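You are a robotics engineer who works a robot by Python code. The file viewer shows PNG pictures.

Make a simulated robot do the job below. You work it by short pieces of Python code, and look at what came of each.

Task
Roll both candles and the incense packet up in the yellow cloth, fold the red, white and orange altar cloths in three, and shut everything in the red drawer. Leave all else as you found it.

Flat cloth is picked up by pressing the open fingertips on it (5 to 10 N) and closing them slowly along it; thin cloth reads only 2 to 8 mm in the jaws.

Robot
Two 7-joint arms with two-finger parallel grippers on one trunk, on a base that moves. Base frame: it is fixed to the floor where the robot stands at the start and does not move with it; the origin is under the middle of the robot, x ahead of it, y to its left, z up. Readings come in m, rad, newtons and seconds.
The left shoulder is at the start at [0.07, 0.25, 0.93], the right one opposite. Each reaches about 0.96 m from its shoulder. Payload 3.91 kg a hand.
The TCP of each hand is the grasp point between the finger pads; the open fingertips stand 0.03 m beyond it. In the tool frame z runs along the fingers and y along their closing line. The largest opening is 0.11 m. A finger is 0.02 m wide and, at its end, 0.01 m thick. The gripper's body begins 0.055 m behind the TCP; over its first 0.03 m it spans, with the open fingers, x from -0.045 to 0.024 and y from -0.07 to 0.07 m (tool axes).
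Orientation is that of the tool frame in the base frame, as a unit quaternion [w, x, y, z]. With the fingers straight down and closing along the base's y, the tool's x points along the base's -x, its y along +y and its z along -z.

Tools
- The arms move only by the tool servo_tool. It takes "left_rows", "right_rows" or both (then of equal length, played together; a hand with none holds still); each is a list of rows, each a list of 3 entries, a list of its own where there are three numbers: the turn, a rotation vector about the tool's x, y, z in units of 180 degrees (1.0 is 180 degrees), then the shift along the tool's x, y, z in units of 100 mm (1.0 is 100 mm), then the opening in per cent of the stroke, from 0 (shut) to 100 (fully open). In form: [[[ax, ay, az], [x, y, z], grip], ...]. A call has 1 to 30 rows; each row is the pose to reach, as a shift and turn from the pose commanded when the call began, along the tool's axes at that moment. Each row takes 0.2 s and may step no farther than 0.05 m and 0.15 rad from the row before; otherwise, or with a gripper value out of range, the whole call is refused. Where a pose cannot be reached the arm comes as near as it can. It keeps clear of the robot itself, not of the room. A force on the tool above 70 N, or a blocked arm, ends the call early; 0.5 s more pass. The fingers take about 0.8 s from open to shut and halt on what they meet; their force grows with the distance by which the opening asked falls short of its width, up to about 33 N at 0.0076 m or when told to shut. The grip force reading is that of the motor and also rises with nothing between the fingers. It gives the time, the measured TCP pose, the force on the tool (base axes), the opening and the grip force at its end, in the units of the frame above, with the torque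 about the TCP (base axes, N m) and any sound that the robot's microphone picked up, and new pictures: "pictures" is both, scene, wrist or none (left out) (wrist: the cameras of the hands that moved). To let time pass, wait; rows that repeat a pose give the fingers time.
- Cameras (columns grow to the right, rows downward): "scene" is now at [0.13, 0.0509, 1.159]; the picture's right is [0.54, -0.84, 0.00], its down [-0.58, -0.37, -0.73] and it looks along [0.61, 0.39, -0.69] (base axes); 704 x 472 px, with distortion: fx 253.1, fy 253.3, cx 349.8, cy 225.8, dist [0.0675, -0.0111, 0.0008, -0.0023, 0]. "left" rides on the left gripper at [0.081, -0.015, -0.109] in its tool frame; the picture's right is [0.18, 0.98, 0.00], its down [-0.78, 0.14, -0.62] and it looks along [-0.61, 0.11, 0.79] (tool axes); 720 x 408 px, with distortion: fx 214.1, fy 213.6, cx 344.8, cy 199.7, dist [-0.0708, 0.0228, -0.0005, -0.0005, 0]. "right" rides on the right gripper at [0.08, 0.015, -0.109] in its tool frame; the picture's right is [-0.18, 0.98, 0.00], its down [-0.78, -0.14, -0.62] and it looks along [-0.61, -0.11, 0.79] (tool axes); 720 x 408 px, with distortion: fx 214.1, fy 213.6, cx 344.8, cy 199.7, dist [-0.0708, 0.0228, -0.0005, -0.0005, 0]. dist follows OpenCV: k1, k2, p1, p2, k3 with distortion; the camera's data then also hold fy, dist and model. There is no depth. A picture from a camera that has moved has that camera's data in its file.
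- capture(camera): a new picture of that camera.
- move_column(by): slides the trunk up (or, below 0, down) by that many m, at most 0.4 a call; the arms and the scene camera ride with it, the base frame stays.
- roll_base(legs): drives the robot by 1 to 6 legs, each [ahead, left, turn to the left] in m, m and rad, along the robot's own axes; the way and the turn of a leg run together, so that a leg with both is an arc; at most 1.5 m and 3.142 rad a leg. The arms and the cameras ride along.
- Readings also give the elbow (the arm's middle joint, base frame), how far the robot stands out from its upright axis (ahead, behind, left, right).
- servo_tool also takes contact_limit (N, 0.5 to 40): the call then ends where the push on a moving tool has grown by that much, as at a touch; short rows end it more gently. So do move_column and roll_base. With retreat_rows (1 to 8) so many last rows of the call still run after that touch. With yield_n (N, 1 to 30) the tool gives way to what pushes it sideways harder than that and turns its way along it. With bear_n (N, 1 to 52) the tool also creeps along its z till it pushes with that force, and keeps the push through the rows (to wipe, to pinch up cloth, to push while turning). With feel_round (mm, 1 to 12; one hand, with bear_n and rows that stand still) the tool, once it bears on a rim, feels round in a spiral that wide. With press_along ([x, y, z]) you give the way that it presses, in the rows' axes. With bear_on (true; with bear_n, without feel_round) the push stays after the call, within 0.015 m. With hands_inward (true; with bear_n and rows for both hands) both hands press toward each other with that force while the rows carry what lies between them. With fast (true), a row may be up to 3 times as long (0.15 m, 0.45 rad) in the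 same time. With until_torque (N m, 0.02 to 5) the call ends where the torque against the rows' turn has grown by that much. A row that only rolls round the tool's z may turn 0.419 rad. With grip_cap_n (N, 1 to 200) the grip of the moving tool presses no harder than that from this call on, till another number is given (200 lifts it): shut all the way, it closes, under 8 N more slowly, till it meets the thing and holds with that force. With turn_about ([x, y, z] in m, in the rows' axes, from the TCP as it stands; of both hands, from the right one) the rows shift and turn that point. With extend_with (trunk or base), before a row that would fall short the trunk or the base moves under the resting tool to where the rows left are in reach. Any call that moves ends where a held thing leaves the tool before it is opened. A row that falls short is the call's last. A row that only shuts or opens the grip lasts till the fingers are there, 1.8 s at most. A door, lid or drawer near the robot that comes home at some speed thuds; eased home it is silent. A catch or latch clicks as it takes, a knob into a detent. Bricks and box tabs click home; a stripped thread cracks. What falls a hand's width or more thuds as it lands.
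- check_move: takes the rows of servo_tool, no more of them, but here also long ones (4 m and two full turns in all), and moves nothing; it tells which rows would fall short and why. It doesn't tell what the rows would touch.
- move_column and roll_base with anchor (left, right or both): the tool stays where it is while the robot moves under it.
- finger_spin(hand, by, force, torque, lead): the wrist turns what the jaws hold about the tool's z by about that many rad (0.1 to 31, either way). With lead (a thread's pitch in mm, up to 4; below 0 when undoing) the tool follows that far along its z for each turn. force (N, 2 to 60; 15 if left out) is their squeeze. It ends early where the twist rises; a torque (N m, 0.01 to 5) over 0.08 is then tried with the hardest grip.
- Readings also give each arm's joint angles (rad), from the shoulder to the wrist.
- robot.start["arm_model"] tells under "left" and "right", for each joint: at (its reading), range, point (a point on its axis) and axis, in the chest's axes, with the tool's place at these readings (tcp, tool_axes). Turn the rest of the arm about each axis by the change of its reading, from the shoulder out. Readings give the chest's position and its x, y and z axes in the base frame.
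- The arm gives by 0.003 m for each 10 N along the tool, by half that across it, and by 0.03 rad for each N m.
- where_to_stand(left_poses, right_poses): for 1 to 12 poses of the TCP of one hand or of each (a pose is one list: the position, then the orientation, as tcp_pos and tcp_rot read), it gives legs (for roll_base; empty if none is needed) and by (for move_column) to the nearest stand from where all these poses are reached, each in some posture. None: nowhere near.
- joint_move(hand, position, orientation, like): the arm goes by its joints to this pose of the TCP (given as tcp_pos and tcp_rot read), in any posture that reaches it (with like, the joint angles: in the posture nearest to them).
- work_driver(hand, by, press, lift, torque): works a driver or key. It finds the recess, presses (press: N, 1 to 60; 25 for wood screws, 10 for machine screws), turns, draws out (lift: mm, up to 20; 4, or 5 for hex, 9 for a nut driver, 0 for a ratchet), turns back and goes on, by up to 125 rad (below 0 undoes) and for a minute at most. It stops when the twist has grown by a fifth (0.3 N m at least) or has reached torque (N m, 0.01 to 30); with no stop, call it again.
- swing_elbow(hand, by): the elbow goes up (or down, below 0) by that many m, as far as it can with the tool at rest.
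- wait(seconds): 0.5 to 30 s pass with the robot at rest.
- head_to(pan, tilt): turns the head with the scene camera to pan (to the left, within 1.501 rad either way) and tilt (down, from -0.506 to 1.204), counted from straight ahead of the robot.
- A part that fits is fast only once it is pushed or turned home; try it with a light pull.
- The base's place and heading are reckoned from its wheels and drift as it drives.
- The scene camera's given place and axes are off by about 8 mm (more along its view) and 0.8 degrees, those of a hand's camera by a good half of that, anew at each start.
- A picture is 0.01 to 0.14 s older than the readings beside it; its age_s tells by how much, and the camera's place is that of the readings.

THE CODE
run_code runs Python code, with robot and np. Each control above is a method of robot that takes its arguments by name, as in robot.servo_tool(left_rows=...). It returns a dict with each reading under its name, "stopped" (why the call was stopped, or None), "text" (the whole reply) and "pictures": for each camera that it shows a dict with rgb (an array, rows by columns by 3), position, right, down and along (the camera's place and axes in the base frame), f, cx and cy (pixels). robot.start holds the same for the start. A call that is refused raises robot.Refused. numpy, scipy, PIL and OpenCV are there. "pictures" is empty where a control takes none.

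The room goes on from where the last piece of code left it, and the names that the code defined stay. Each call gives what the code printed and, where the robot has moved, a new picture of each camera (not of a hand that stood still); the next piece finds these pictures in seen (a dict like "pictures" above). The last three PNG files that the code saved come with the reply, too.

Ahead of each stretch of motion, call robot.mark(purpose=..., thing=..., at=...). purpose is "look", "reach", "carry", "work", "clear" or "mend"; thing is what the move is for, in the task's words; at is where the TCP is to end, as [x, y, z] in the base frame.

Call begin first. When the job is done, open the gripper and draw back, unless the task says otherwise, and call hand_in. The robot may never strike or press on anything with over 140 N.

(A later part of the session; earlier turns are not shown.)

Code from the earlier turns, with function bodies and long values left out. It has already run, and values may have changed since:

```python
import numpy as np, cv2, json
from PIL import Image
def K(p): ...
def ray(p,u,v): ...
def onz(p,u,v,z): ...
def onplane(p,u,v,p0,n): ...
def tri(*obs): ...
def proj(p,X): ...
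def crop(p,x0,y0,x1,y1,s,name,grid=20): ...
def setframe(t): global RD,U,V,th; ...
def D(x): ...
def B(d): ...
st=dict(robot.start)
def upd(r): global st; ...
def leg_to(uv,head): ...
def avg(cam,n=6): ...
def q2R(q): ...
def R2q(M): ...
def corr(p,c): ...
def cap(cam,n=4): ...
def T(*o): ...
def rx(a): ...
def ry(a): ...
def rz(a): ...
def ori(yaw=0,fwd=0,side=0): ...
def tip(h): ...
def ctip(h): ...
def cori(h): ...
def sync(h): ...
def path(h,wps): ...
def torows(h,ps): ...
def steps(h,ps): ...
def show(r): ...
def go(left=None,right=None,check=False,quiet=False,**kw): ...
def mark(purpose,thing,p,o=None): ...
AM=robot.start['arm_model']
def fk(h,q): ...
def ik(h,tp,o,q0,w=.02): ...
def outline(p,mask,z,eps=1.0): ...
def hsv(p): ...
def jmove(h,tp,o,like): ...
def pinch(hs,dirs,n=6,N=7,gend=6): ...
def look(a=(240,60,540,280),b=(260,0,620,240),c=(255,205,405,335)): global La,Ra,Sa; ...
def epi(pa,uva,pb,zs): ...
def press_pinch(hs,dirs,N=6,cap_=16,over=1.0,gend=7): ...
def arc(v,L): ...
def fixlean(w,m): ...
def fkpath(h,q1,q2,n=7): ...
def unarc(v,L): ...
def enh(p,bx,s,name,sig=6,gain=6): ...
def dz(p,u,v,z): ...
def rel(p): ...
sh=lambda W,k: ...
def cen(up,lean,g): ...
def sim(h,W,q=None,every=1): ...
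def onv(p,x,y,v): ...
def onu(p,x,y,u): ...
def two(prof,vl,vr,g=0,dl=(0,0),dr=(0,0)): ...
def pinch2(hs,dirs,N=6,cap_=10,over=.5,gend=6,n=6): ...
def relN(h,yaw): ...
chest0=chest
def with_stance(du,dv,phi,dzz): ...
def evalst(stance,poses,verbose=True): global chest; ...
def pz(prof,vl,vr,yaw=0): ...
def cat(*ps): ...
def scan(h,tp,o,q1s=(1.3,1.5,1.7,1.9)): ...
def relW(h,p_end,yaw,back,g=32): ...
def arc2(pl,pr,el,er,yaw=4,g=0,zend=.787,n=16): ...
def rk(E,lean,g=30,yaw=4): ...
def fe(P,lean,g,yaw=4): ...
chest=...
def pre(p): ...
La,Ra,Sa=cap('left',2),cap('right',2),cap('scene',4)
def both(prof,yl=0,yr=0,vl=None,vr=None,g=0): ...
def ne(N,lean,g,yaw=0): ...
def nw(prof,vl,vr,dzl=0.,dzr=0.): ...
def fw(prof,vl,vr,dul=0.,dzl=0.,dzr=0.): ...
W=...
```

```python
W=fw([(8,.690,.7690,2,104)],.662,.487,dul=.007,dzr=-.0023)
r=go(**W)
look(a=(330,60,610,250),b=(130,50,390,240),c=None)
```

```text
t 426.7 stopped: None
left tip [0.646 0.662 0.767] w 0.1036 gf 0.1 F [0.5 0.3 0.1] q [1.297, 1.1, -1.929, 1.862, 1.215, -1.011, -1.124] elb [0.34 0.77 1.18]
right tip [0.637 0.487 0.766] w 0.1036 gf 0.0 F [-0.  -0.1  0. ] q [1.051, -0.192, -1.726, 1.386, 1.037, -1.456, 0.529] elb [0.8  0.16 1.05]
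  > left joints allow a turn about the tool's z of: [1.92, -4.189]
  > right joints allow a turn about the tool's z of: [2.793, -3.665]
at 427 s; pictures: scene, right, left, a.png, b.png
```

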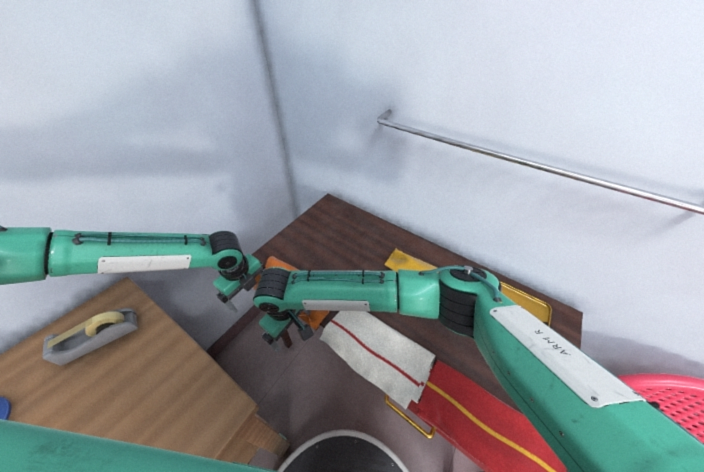

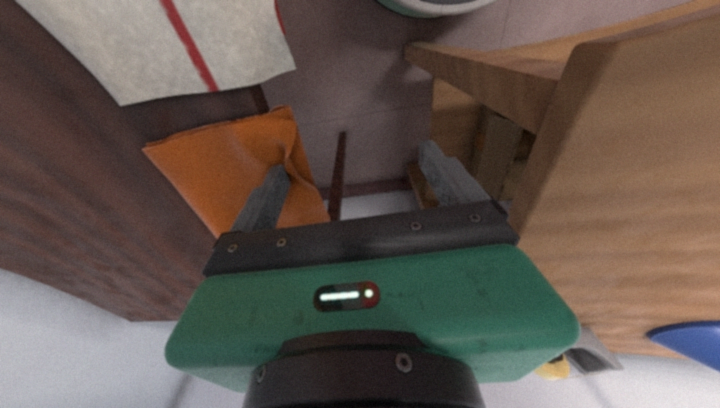

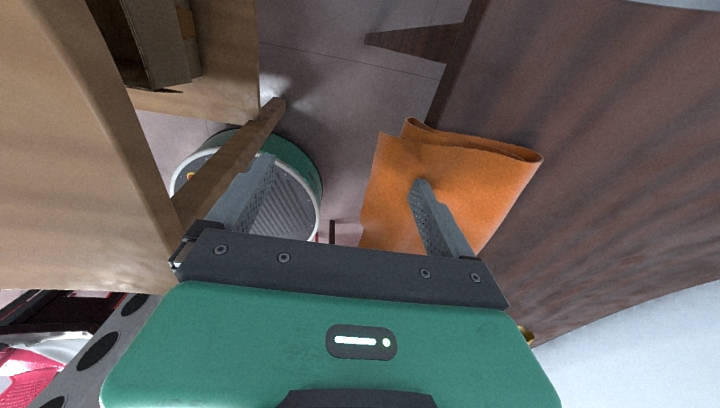

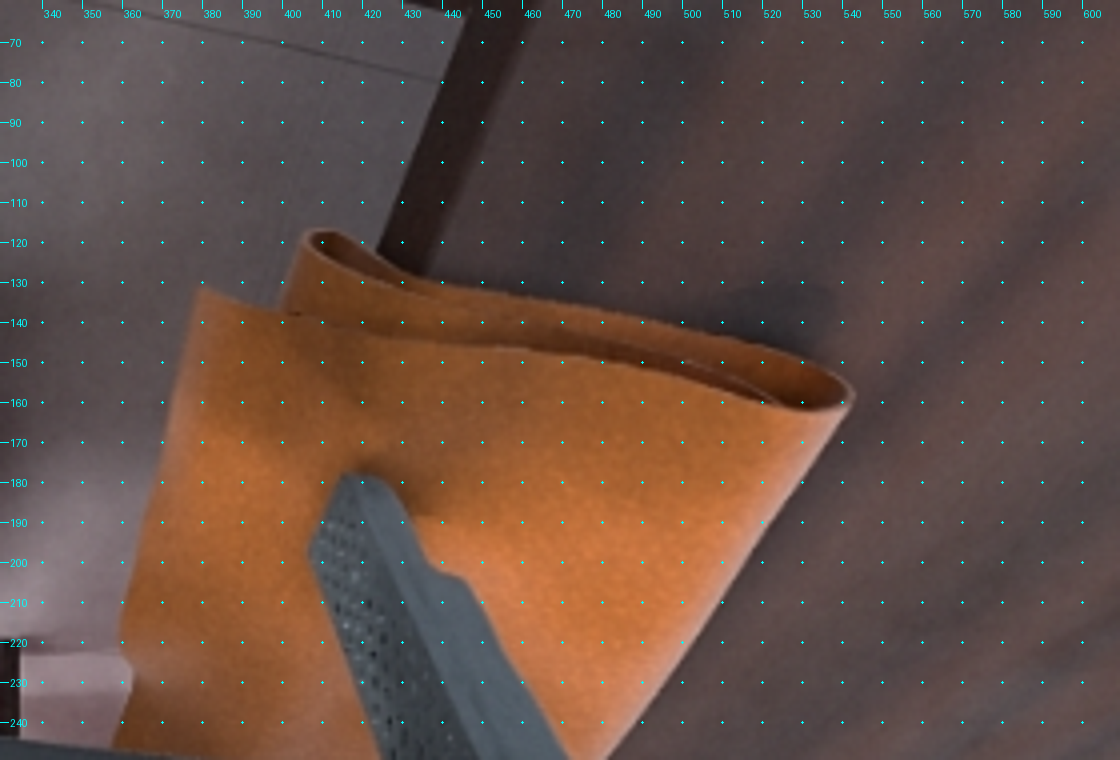

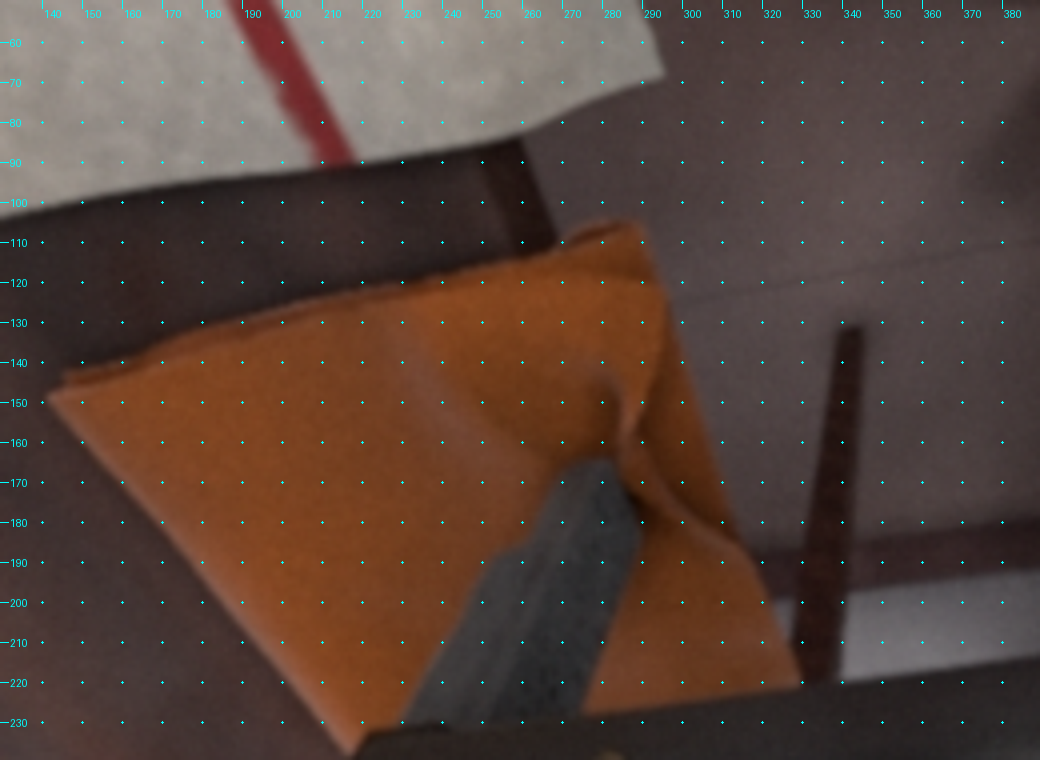

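```python
mark('clear','orange cloth',[.62,.655,.85],ori(-90,10))
W=dict(left=[(4,fe([.698,.662,.79],2,104,0),ori(-90,2),104),(9,[.625,.655,.86],ori(-90,10),70)],
       right=[(4,fe([.680,.487,.785],2,104,0),ori(90,2),104),(9,[.615,.470,.86],ori(92,10),70)])
r=go(**W)
look(a=(330,60,610,250),b=(130,50,390,240),c=(235,230,375,345))
```

```text
t 429.3 stopped: None
left tip [0.625 0.654 0.859] w 0.0696 gf 0.0 F [ 0.4 -0.2  0.7] q [1.388, 1.309, -1.848, 2.119, 1.185, -1.054, -1.107] elb [0.26 0.77 1.21]
right tip [0.614 0.469 0.861] w 0.0703 gf 0.0 F [ 0.1 -0.6  0.4] q [1.18, -0.22, -1.691, 1.613, 1.052, -1.665, 0.691] elb [0.81 0.18 1.09]
  > left joints allow a turn about the tool's z of: [1.92, -4.014]
  > right joints allow a turn about the tool's z of: [2.618, -3.84]
at 429 s; pictures: scene, right, left, a.png, b.png, c.png
```

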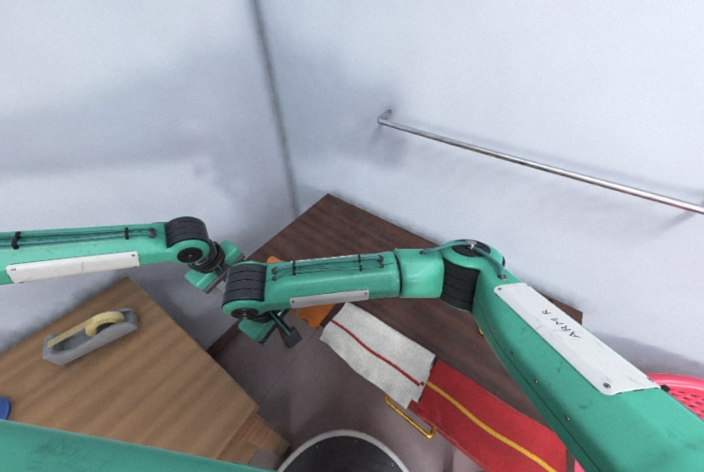

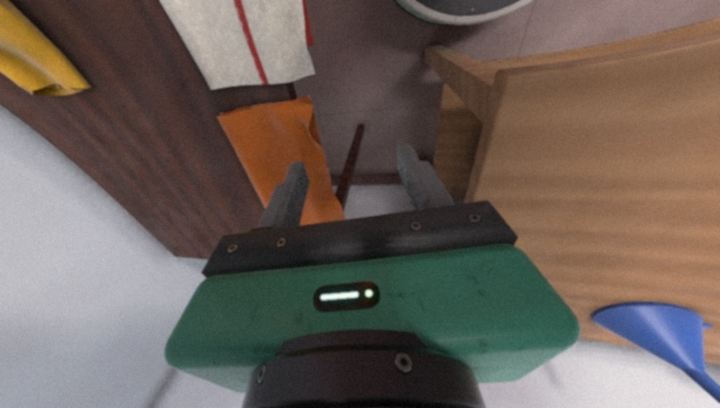

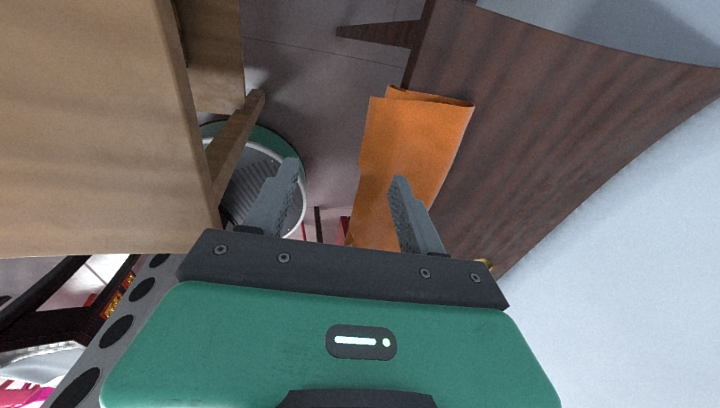

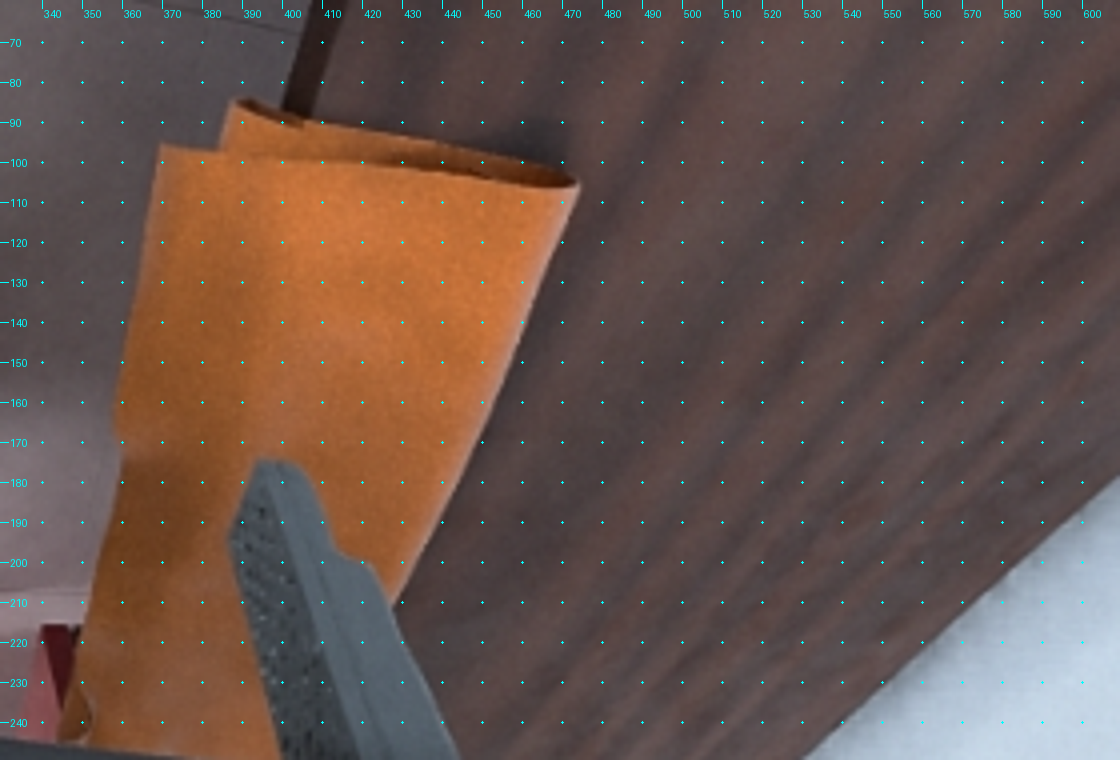

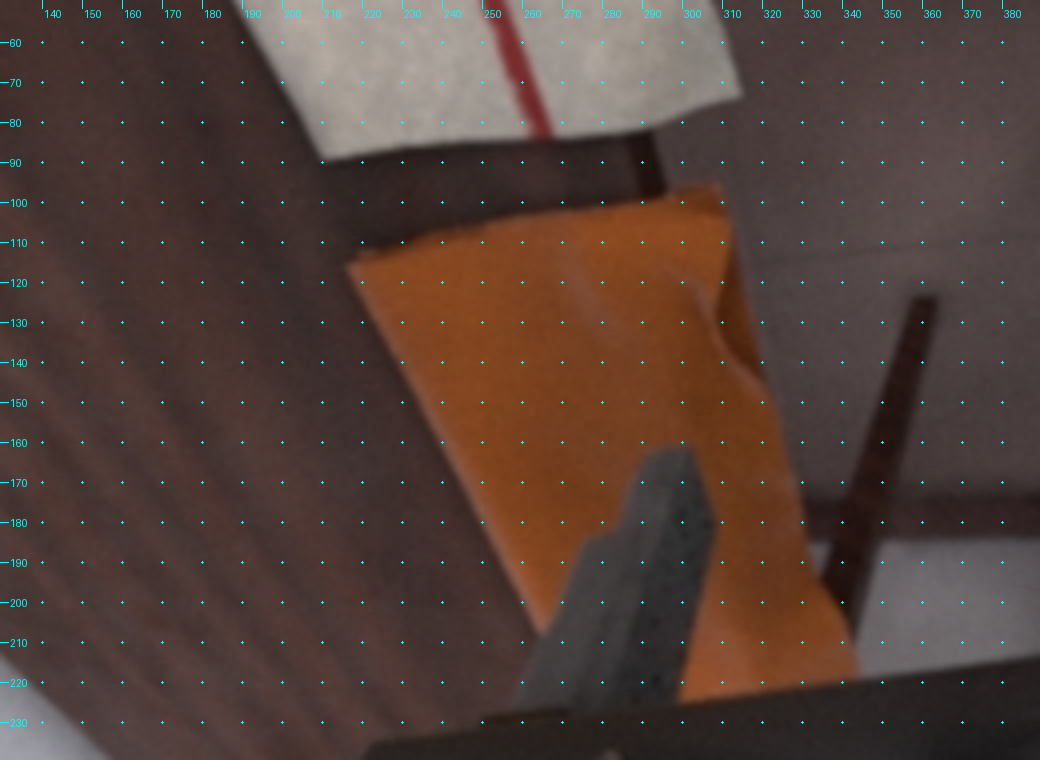

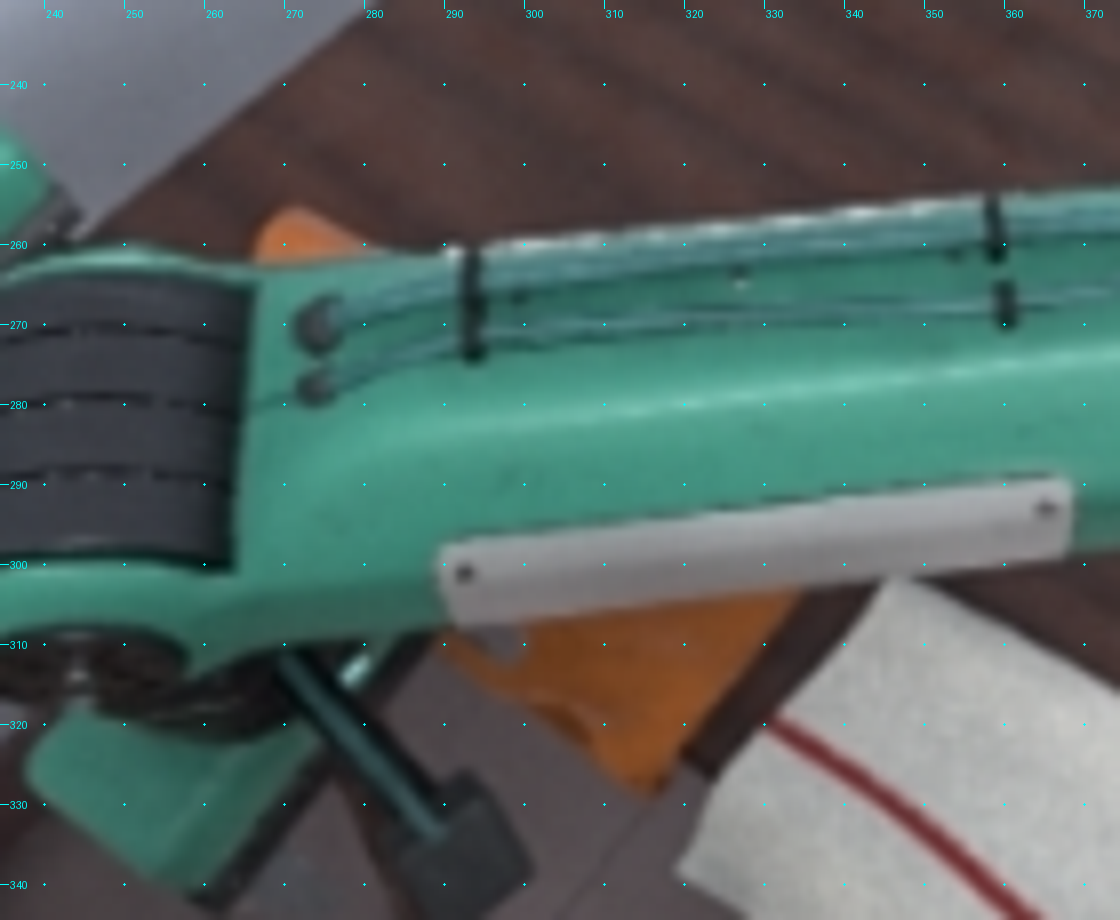

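```python
print('L hem',dz(La,369,95,.767),dz(La,358,160,.765),'apex',dz(La,387,84,.76),'F',dz(La,474,105,.778))
print('R hem',dz(Ra,311,104,.768),dz(Ra,322,148,.766),'apex',dz(Ra,309,96,.762),'F',dz(Ra,216,116,.773))
c0=D([*st['robot x, y, heading'][:2],0]);h0=np.degrees(st['robot x, y, heading'][2]-.2987);print(c0,h0,st['chest position'],st['stands out'])
print({h:np.array(AM[h]['range']).round(2).tolist() for h in('left','right')})
def ev2(u,v,hd,zc,poses):
    global chest
    chest=with_stance(u-c0[0],v-c0[1],hd-h0,zc-st['chest position'][2])
    try:
        for h in poses:
            out=[]
            for tp,o in poses[h]:
                best=None
                for q0 in([1.2,.5,-1.7,1.8,.6,-1.4,0],[.8,.5,-1.9,1.9,.3,-1.4,.3]):
                    q,e,el=ik(h,tp,o,np.array(q0))
                    if best is None or e<best[1]-.005: best=(q,e,el)
                q,e,el=best;out.append('(%.1f %.1f %.1f %.1f|%.2f%s)'%(q[0],q[1],q[3],q[5],el[2],'!' if e>.02 else ''))
            print('  ',h[0],' '.join(out))
    finally: chest=chest0
PO=cat(pz([(.69,.765,50)],.115,-.09),pz([(.69,.765,50)],.39,.18),pz([(.69,.765,50)],.675,.47),pz([(.63,.88,50),(.635,.75,50),(.59,.65,45),(.55,.70,45)],.255,.045),pz([(.50,.66,0)],.26,.035))
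for s_ in[(.25,.12,10,1.24),(.18,.12,10,1.2),(.12,.12,10,1.17),(.18,.12,0,1.2),(.12,.12,5,1.1)]:
    print(s_);ev2(*s_,PO)
```

```text
L hem [0.661 0.696 0.767] [0.666 0.62  0.765] apex [0.68  0.708 0.76 ] F [0.779 0.706 0.778]
R hem [0.668 0.447 0.768] [0.668 0.502 0.766] apex [0.671 0.44  0.762] F [0.792 0.445 0.773]
[0.36  0.122 0.   ] 25.34192327863631 [0.3111, 0.2282, 1.2407] [0.51, 0.29, 0.71, 0.32]
{'left': [[-1.15, 2.97], [-0.4, 2.57], [-2.57, 2.57], [0.03, 2.51], [-2.86, 2.86], [-2.01, 2.01], [-3.0, 3.0]], 'right': [[-1.15, 2.97], [-0.4, 2.57], [-2.57, 2.57], [0.03, 2.51], [-2.86, 2.86], [-2.01, 2.01], [-3.0, 3.0]]}
(0.25, 0.12, 10, 1.24)
   l (0.9 0.1 1.9 -1.6|1.00) (0.9 0.9 2.1 -1.1|1.07) (0.8 1.4 1.8 -0.3|1.17) (1.0 0.5 2.4 -1.7|1.05) (0.9 0.5 2.1 -1.5|1.00) (0.7 0.5 1.9 -1.4|0.96) (0.7 0.5 2.1 -1.6|0.97) (0.8 0.5 2.0 -1.3|1.00)
   r (0.8 1.0 2.2 -1.4|1.08) (0.9 0.3 1.9 -1.8|0.99) (0.7 -0.4 1.1 -1.6|0.95!) (0.5 0.6 2.5 -2.0|0.94!) (0.8 0.6 2.2 -1.8|0.99) (0.7 0.5 1.9 -1.7|0.95) (0.6 0.5 2.1 -1.8|0.95) (0.7 0.7 2.1 -1.3|0.99)
(0.18, 0.12, 10, 1.2)
   l (1.0 0.1 1.8 -1.5|0.99) (1.0 0.9 2.1 -1.1|1.05) (1.0 1.3 1.8 -0.3|1.13) (1.2 0.5 2.4 -1.6|1.06) (1.0 0.5 2.1 -1.4|1.00) (0.8 0.5 1.9 -1.3|0.95) (0.9 0.5 2.1 -1.5|0.96) (0.9 0.5 2.0 -1.3|0.99)
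   r (0.9 1.1 2.2 -1.3|1.07) (1.0 0.3 1.9 -1.7|0.99) (0.8 -0.4 1.1 -1.5|0.95!) (1.1 0.6 2.5 -1.9|1.05!) (0.9 0.6 2.2 -1.7|0.99) (0.8 0.6 2.0 -1.6|0.95) (0.8 0.6 2.2 -1.8|0.95) (0.9 0.7 2.1 -1.3|0.99)
(0.12, 0.12, 10, 1.17)
   l (1.1 0.1 1.7 -1.4|0.99) (1.1 0.8 2.0 -1.0|1.04) (1.2 1.2 1.7 -0.3|1.11) (1.3 0.5 2.3 -1.5|1.06) (1.1 0.5 2.0 -1.4|0.99) (0.9 0.5 1.9 -1.3|0.95) (1.0 0.5 2.1 -1.4|0.96) (1.0 0.5 1.9 -1.3|0.98)
   r (1.0 1.1 2.2 -1.2|1.06) (1.1 0.4 1.9 -1.6|0.99) (1.0 -0.4 1.0 -1.5|0.96!) (1.2 0.7 2.4 -1.8|1.05) (1.0 0.7 2.2 -1.6|0.99) (0.9 0.6 2.0 -1.5|0.95) (0.9 0.6 2.2 -1.7|0.95) (1.0 0.7 2.1 -1.3|0.99)
(0.18, 0.12, 0, 1.2)
   l (1.0 0.3 1.9 -1.6|0.99) (1.0 1.0 2.2 -1.1|1.07) (1.0 1.5 1.8 -0.3|1.17) (1.1 0.7 2.5 -1.7|1.06) (0.9 0.7 2.2 -1.5|1.00) (0.8 0.6 2.0 -1.4|0.96) (0.8 0.6 2.2 -1.6|0.97) (0.9 0.7 2.1 -1.3|1.00)
   r (1.0 0.9 2.2 -1.3|1.05) (1.0 0.2 1.8 -1.6|0.99) (0.7 -0.4 1.2 -1.4|0.93!) (1.1 0.5 2.4 -1.8|1.04) (1.0 0.5 2.1 -1.6|0.99) (0.8 0.5 1.9 -1.5|0.94) (0.8 0.5 2.1 -1.7|0.95) (0.9 0.6 2.0 -1.3|0.98)
(0.12, 0.12, 5, 1.1)
   l (1.2 0.2 1.9 -1.5|0.96) (1.2 1.0 2.2 -1.1|1.01) (1.3 1.4 1.8 -0.4|1.07) (1.4 0.6 2.4 -1.6|1.03) (1.2 0.6 2.2 -1.5|0.96) (1.0 0.6 2.1 -1.4|0.91) (1.0 0.6 2.3 -1.6|0.92) (1.1 0.6 2.1 -1.4|0.95)
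   r (1.2 1.0 2.3 -1.3|1.01) (1.2 0.3 1.9 -1.7|0.96) (1.1 -0.4 1.2 -1.5|0.92!) (1.3 0.6 2.4 -1.8|1.02) (1.1 0.6 2.3 -1.7|0.95) (1.0 0.6 2.1 -1.6|0.90) (1.0 0.6 2.3 -1.8|0.91) (1.1 0.7 2.2 -1.4|0.94)
at 429 s; pictures: none, as the robot has not moved
```

```python
PO=cat(pz([(.69,.765,50)],.115,-.09),pz([(.69,.765,50)],.39,.18),pz([(.69,.765,50),(.65,.86,50)],.675,.47),pz([(.635,.86,50),(.635,.75,50),(.59,.65,45),(.55,.70,45)],.255,.045),pz([(.50,.66,0)],.26,.035))
for s_ in[(.14,.12,18,1.2),(.10,.12,20,1.2),(.16,.13,22,1.24),(.2,.13,25,1.24),(.14,.13,25,1.24)]:
    print(s_);ev2(*s_,PO)
S=cap('scene',4);Image.fromarray(S['rgb']).resize((1408,944),Image.BICUBIC).save('c.png')
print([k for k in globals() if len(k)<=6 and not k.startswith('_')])
```

```text
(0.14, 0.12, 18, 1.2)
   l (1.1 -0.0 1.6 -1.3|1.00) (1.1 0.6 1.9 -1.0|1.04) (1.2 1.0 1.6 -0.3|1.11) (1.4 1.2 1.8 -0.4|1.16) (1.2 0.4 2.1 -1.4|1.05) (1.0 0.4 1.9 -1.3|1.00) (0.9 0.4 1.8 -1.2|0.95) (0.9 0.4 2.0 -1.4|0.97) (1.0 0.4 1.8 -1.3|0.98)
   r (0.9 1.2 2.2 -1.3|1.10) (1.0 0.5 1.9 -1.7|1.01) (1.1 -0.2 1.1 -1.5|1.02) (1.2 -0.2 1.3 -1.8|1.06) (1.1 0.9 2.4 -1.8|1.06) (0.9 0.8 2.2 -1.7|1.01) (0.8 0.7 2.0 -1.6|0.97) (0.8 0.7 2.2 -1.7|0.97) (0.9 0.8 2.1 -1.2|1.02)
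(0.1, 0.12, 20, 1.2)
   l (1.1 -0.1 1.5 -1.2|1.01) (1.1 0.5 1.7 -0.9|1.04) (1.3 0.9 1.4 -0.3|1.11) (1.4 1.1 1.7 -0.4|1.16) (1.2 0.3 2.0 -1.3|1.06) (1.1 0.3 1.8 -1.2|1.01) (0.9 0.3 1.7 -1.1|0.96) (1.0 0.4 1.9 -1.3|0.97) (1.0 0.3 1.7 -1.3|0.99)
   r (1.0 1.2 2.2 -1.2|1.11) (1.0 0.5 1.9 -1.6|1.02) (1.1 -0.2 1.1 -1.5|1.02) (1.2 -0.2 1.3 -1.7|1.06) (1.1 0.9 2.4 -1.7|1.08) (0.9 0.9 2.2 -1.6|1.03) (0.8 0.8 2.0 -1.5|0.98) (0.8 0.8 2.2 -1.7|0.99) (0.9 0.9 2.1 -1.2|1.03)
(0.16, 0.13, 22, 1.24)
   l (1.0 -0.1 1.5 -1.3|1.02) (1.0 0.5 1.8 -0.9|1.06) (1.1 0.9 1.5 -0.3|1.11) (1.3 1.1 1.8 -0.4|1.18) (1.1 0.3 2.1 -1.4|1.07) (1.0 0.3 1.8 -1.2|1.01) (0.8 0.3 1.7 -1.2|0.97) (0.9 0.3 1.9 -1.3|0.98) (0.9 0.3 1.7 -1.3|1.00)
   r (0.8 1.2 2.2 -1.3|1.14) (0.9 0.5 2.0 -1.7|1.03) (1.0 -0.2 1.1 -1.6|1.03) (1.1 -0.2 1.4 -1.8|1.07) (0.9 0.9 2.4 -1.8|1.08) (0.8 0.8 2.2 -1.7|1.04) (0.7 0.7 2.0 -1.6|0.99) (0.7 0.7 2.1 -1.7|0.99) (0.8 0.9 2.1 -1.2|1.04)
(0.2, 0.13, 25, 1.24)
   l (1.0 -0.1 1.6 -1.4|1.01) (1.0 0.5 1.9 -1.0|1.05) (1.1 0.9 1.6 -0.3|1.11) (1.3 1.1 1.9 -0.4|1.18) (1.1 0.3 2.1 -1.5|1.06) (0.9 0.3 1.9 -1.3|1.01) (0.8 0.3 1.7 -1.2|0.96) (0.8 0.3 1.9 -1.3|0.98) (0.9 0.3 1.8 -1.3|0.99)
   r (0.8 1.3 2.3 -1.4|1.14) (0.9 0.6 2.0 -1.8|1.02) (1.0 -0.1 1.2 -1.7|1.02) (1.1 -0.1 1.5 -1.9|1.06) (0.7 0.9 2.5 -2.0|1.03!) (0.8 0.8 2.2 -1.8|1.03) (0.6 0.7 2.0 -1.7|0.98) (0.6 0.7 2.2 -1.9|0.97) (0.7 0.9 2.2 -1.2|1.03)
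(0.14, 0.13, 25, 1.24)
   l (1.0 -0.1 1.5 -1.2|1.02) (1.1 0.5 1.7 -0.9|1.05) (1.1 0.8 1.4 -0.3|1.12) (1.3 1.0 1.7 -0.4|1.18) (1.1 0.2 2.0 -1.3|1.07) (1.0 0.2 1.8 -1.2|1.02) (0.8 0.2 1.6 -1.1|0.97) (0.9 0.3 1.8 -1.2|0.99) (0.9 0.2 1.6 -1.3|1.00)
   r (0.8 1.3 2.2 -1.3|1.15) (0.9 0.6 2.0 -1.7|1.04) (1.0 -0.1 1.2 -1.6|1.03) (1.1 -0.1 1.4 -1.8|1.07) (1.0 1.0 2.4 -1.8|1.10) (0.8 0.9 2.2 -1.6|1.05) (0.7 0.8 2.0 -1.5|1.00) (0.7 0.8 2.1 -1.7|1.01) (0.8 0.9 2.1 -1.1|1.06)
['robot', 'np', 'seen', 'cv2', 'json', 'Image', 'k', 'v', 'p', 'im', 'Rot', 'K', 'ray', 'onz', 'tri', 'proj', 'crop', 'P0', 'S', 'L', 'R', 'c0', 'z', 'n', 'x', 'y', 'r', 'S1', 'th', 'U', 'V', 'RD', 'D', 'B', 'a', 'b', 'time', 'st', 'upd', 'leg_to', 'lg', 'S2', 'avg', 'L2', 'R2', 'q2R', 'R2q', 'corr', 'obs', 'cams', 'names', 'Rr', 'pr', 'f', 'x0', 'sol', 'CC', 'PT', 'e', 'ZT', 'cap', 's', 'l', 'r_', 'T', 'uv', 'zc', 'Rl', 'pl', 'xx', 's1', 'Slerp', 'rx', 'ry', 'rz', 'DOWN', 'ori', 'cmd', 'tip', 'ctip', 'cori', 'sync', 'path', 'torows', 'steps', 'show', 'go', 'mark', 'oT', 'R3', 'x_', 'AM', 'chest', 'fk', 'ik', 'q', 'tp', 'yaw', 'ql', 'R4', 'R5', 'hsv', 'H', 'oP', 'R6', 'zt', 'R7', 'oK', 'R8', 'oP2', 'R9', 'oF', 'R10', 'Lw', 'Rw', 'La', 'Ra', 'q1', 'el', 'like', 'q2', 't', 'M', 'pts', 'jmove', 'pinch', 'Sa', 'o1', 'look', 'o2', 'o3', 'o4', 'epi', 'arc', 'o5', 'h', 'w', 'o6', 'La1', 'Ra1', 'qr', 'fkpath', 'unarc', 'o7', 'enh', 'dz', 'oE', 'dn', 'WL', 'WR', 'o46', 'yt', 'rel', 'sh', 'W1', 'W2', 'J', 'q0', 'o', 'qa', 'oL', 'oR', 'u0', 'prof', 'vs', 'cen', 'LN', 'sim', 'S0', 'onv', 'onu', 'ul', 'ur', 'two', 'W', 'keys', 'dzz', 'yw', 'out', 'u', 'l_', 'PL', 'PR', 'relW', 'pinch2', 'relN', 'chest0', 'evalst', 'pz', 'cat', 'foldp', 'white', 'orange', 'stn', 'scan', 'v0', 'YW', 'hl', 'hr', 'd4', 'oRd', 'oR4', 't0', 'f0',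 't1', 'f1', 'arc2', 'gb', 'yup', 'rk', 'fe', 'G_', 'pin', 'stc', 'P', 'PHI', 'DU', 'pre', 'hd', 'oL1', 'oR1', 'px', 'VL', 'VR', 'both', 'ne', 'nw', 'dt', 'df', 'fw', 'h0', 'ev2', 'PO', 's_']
at 429 s; pictures: c.png
```

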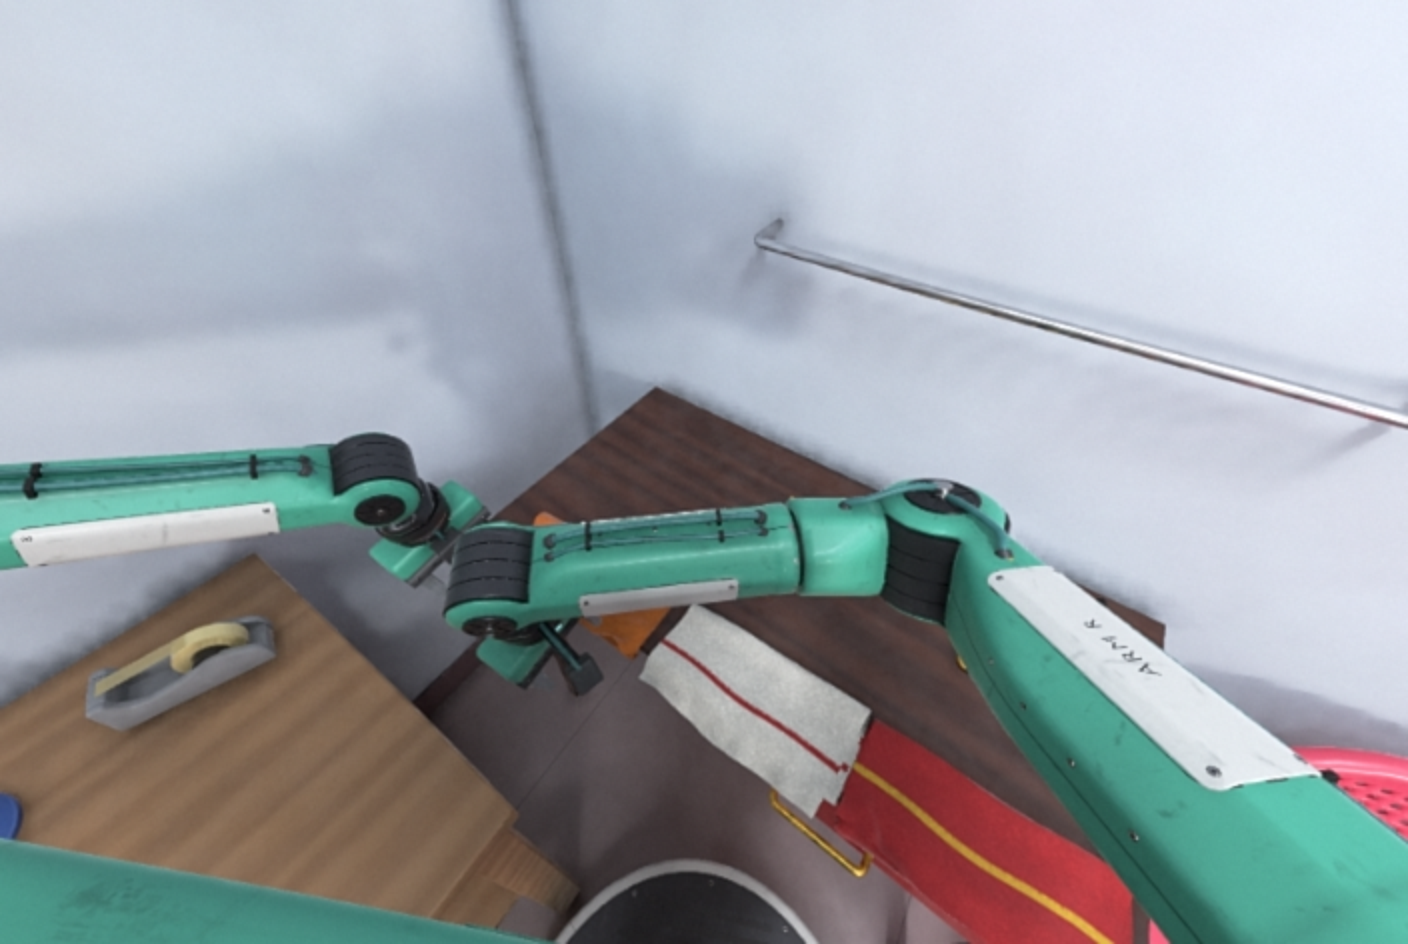

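```python
pp=[(.62,.72,65),(.679,.679,65),(.62,.679,65),(.52,.673,40),(.42,.67,20),(.34,.67,15)]
for s_ in[(.13,.11,20,1.22),(.10,.11,19,1.2)]:
    print(s_);ev2(*s_,pz(pp,.15,.15))
crop(S,370,380,460,455,12,'c.png',10)
for px in[(386.5,398),(388,404),(430,437),(434,428)]: print(px,dz(S,*px,.685))
```

```text
(0.13, 0.11, 20, 1.22)
   l (0.9 0.1 1.6 -1.4|0.97) (0.9 0.0 1.4 -1.2|0.96) (0.9 0.0 1.5 -1.3|0.95) (0.8 0.1 1.8 -1.4|0.95) (0.8 0.2 1.9 -1.5|0.94) (0.7 0.2 2.0 -1.6|0.92)
   r (0.9 0.4 1.8 -1.9|0.97) (0.9 0.4 1.7 -1.7|0.97) (0.8 0.4 1.7 -1.8|0.95) (0.7 0.4 2.0 -1.7|0.94) (0.7 0.4 2.1 -1.7|0.93) (0.6 0.3 2.1 -1.8|0.90)
(0.1, 0.11, 19, 1.2)
   l (1.0 0.1 1.6 -1.4|0.96) (0.9 0.0 1.4 -1.2|0.96) (0.9 0.1 1.5 -1.3|0.95) (0.9 0.1 1.8 -1.4|0.94) (0.9 0.2 1.9 -1.5|0.94) (0.8 0.2 2.1 -1.6|0.92)
   r (0.9 0.4 1.9 -1.8|0.97) (0.9 0.4 1.7 -1.6|0.97) (0.9 0.4 1.7 -1.8|0.95) (0.8 0.4 2.0 -1.7|0.94) (0.7 0.4 2.1 -1.7|0.92) (0.6 0.4 2.1 -1.7|0.89)
(386.5, 398) [0.669 0.205 0.685]
(388, 404) [0.661 0.196 0.685]
(430, 437) [0.664 0.088 0.685]
(434, 428) [0.684 0.086 0.685]
at 429 s; pictures: c.png
```

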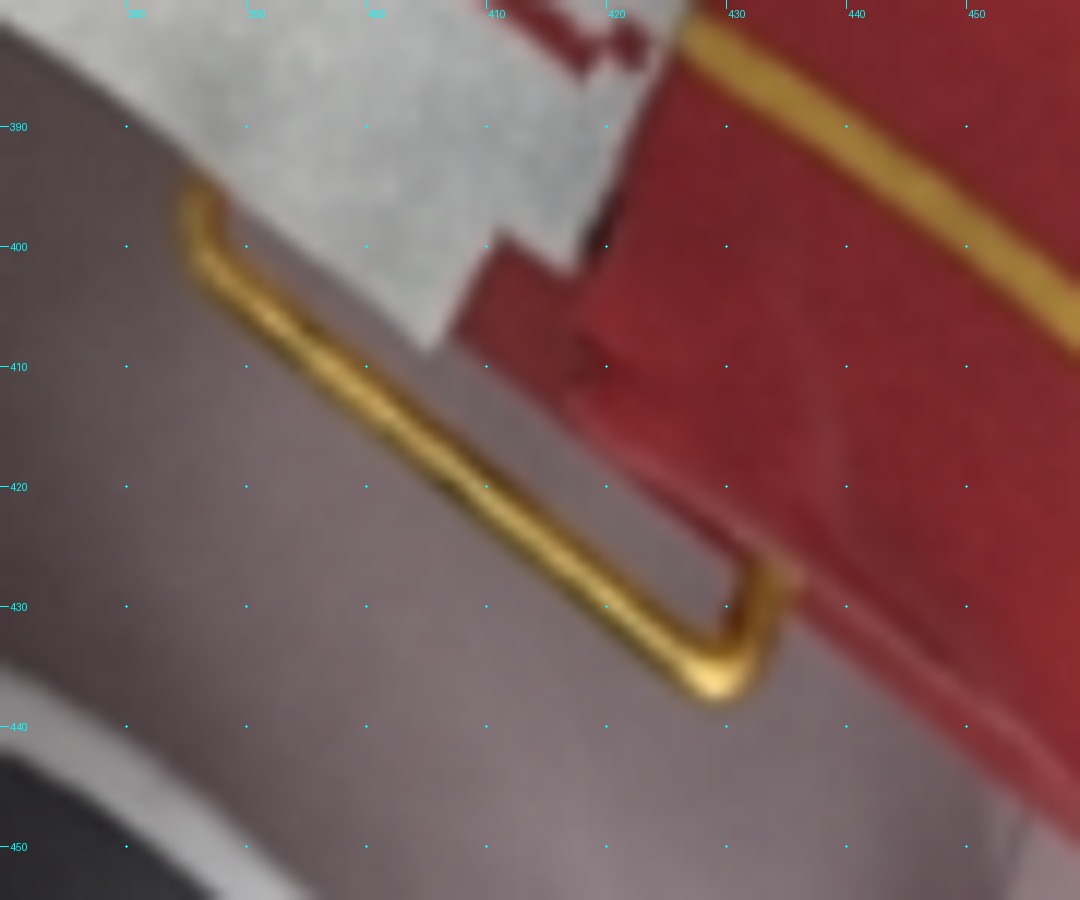

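```python
TG=np.array([.13,.11,0]);PH=20-h0
def pre(p): return c0+rz(-PH)@(np.array(p)-TG)
pl=pre([.59,.16,.88]);pr=pre([.61,-.09,.88]);print(pl,pr)
W=dict(left=[(4,[.66,.61,.885],ori(-90,16),60),(18,pl,rz(-PH)@ori(-90,48),45)],right=[(4,[.66,.40,.885],ori(92,16),60),(18,pr,rz(-PH)@ori(90,45),36)])
for h in W: sim(h,W[h],every=6)
go(**W,check=True)
```

```text
[0.814 0.215 0.88 ] [ 0.857 -0.032  0.88 ]
l 6 [0.683 0.566 0.885] [ 1.354  1.156 -1.802  2.239  0.954 -1.037 -0.752] 0.0 elb [0.322 0.778 1.198] wr [0.605 0.564 1.091]
l 12 [0.767 0.348 0.882] [ 1.17   0.547 -1.743  2.241  0.471 -1.393 -0.144] 0.0 elb [0.528 0.691 1.1  ] wr [0.643 0.341 1.064]
l 18 [0.814 0.215 0.88 ] [ 1.073  0.156 -1.801  2.052  0.158 -1.584  0.044] 0.0 elb [0.614 0.568 1.047] wr [0.651 0.199 1.027]
r 6 [0.689 0.345 0.885] [ 1.271  0.061 -1.761  2.005  0.972 -1.773  0.796] 0.0 elb [0.88  0.087 1.119] wr [0.613 0.343 1.091]
r 12 [0.797 0.107 0.882] [ 1.403  0.684 -2.121  2.463  0.556 -1.687  0.754] 0.096 elb [ 0.92  -0.153  1.177] wr [0.684 0.108 1.063]
r 13 [0.814 0.069 0.881] [ 1.471  0.765 -2.246  2.463  0.483 -1.615  0.744] 0.214 elb [ 0.915 -0.185  1.199] wr [0.701 0.079 1.051]
r 14 [0.828 0.036 0.881] [ 1.56   0.833 -2.402  2.463  0.386 -1.532  0.755] 0.285 elb [ 0.908 -0.212  1.223] wr [0.715 0.046 1.041]
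r 15 [0.84  0.008 0.881] [ 1.609  0.922 -2.516  2.463  0.26  -1.469  0.74 ] 0.313 elb [ 0.894 -0.246  1.235] wr [0.723 0.013 1.032]
r 16 [ 0.849 -0.014  0.88 ] [ 1.574  1.057 -2.516  2.463  0.124 -1.435  0.656] 0.309 elb [ 0.867 -0.293  1.226] wr [ 0.726 -0.016  1.025]
r 17 [ 0.855 -0.028  0.88 ] [ 1.541  1.142 -2.516  2.463  0.012 -1.416  0.615] 0.292 elb [ 0.847 -0.321  1.22 ] wr [ 0.723 -0.035  1.018]
r 18 [ 0.857 -0.032  0.88 ] [ 1.505  1.166 -2.516  2.463 -0.073 -1.434  0.617] 0.278 elb [ 0.84  -0.328  1.214] wr [ 0.717 -0.043  1.012]
left steps 0.041 0.04
right steps 0.046 0.036
right hand would fall short: row 13, 14, 15, 16, 17, 18 (row 13: joint 4 at its end (1 is at the shoulder); short by 0.021 m and 0.017 rad; the last pose is in reach with the trunk moved by 0.05 m; with extend_with the robot looks for a place from which the rows are in reach)
at 429 s; pictures: scene
```

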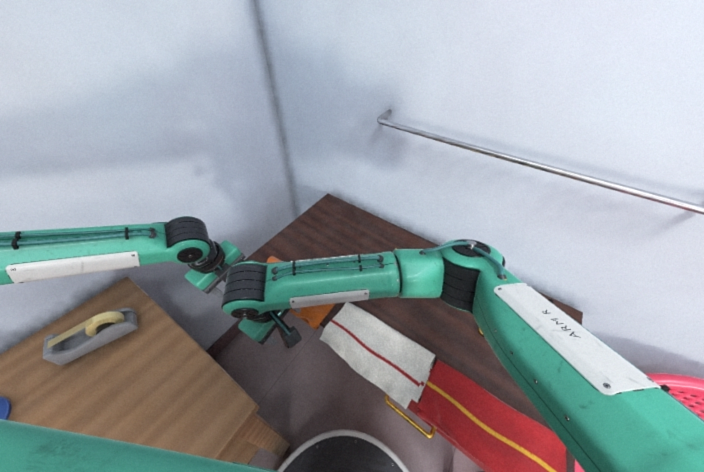

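```python
TG=np.array([.115,.11,0])
pl=pre([.58,.16,.86]);pr=pre([.66,-.07,.845]);print(pl,pr)
W=dict(left=[(4,[.66,.61,.875],ori(-90,16),60),(18,pl,rz(-PH)@ori(-90,48),45)],right=[(4,[.67,.40,.87],ori(92,16),60),(18,pr,rz(-PH)@ori(90,42),36)])
for h in W: sim(h,W[h],every=6)
go(**W,check=True)
```

```text
[0.819 0.215 0.86 ] [ 0.92  -0.006  0.845]
l 6 [0.683 0.566 0.874] [ 1.334  1.148 -1.809  2.225  0.93  -1.021 -0.744] 0.0 elb [0.324 0.777 1.194] wr [0.606 0.564 1.08 ]
l 12 [0.77  0.349 0.866] [ 1.138  0.545 -1.748  2.209  0.438 -1.371 -0.153] 0.0 elb [0.524 0.688 1.09 ] wr [0.647 0.341 1.048]
l 18 [0.819 0.215 0.86 ] [ 1.033  0.162 -1.805  2.008  0.118 -1.546  0.03 ] 0.0 elb [0.606 0.566 1.033] wr [0.656 0.2   1.007]
r 6 [0.706 0.347 0.869] [ 1.263  0.09  -1.779  1.97   0.95  -1.723  0.752] 0.0 elb [0.884 0.076 1.116] wr [0.632 0.345 1.076]
r 12 [0.844 0.123 0.855] [ 1.372  0.755 -2.067  2.345  0.541 -1.543  0.612] 0.0 elb [ 0.912 -0.181  1.172] wr [0.731 0.115 1.044]
r 18 [ 0.92  -0.006  0.845] [ 1.397  1.179 -2.248  2.34   0.112 -1.295  0.459] 0.0 elb [ 0.836 -0.331  1.2  ] wr [ 0.773 -0.02   1.009]
left steps 0.041 0.04
right steps 0.046 0.033
every row is in reach
at 429 s; pictures: scene
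```

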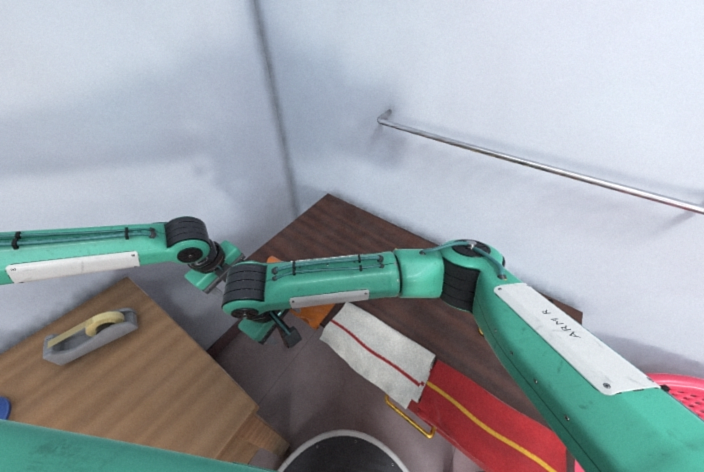

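```python
mark('reach','red drawer',[.678,.14,.679],ori(-90,65))
r=go(**W,quiet=True);print(r['stopped'])
hd=st['robot x, y, heading'][2]+np.radians(PH)
r=upd(robot.roll_base(legs=[leg_to(TG[:2],hd)]));sync('left');sync('right');show(r)
c0=D([*st['robot x, y, heading'][:2],0]);h0=np.degrees(st['robot x, y, heading'][2]-.2987);print(c0,h0,st['chest position'])
look(a=(160,0,560,260),b=(160,0,560,260),c=(300,190,560,380))
```

```text
None
t 436.4 stopped: None
left tip [0.58  0.159 0.858] w 0.0451 gf 0.1 F [ 0.7 -0.6  0.2] q [1.058, 0.157, -1.836, 2.011, 0.122, -1.546, 0.061] elb [0.4  0.53 1.04]
right tip [ 0.66  -0.071  0.843] w 0.0374 gf 0.0 F [ 0.3 -0.5  0.1] q [1.332, 1.201, -2.175, 2.344, 0.103, -1.29, 0.428] elb [ 0.54 -0.39  1.19]
[0.116 0.107 0.   ] 20.1853031224589 [0.0828, 0.1379, 1.241]
at 436 s; pictures: scene, right, left, a.png, b.png, c.png
```

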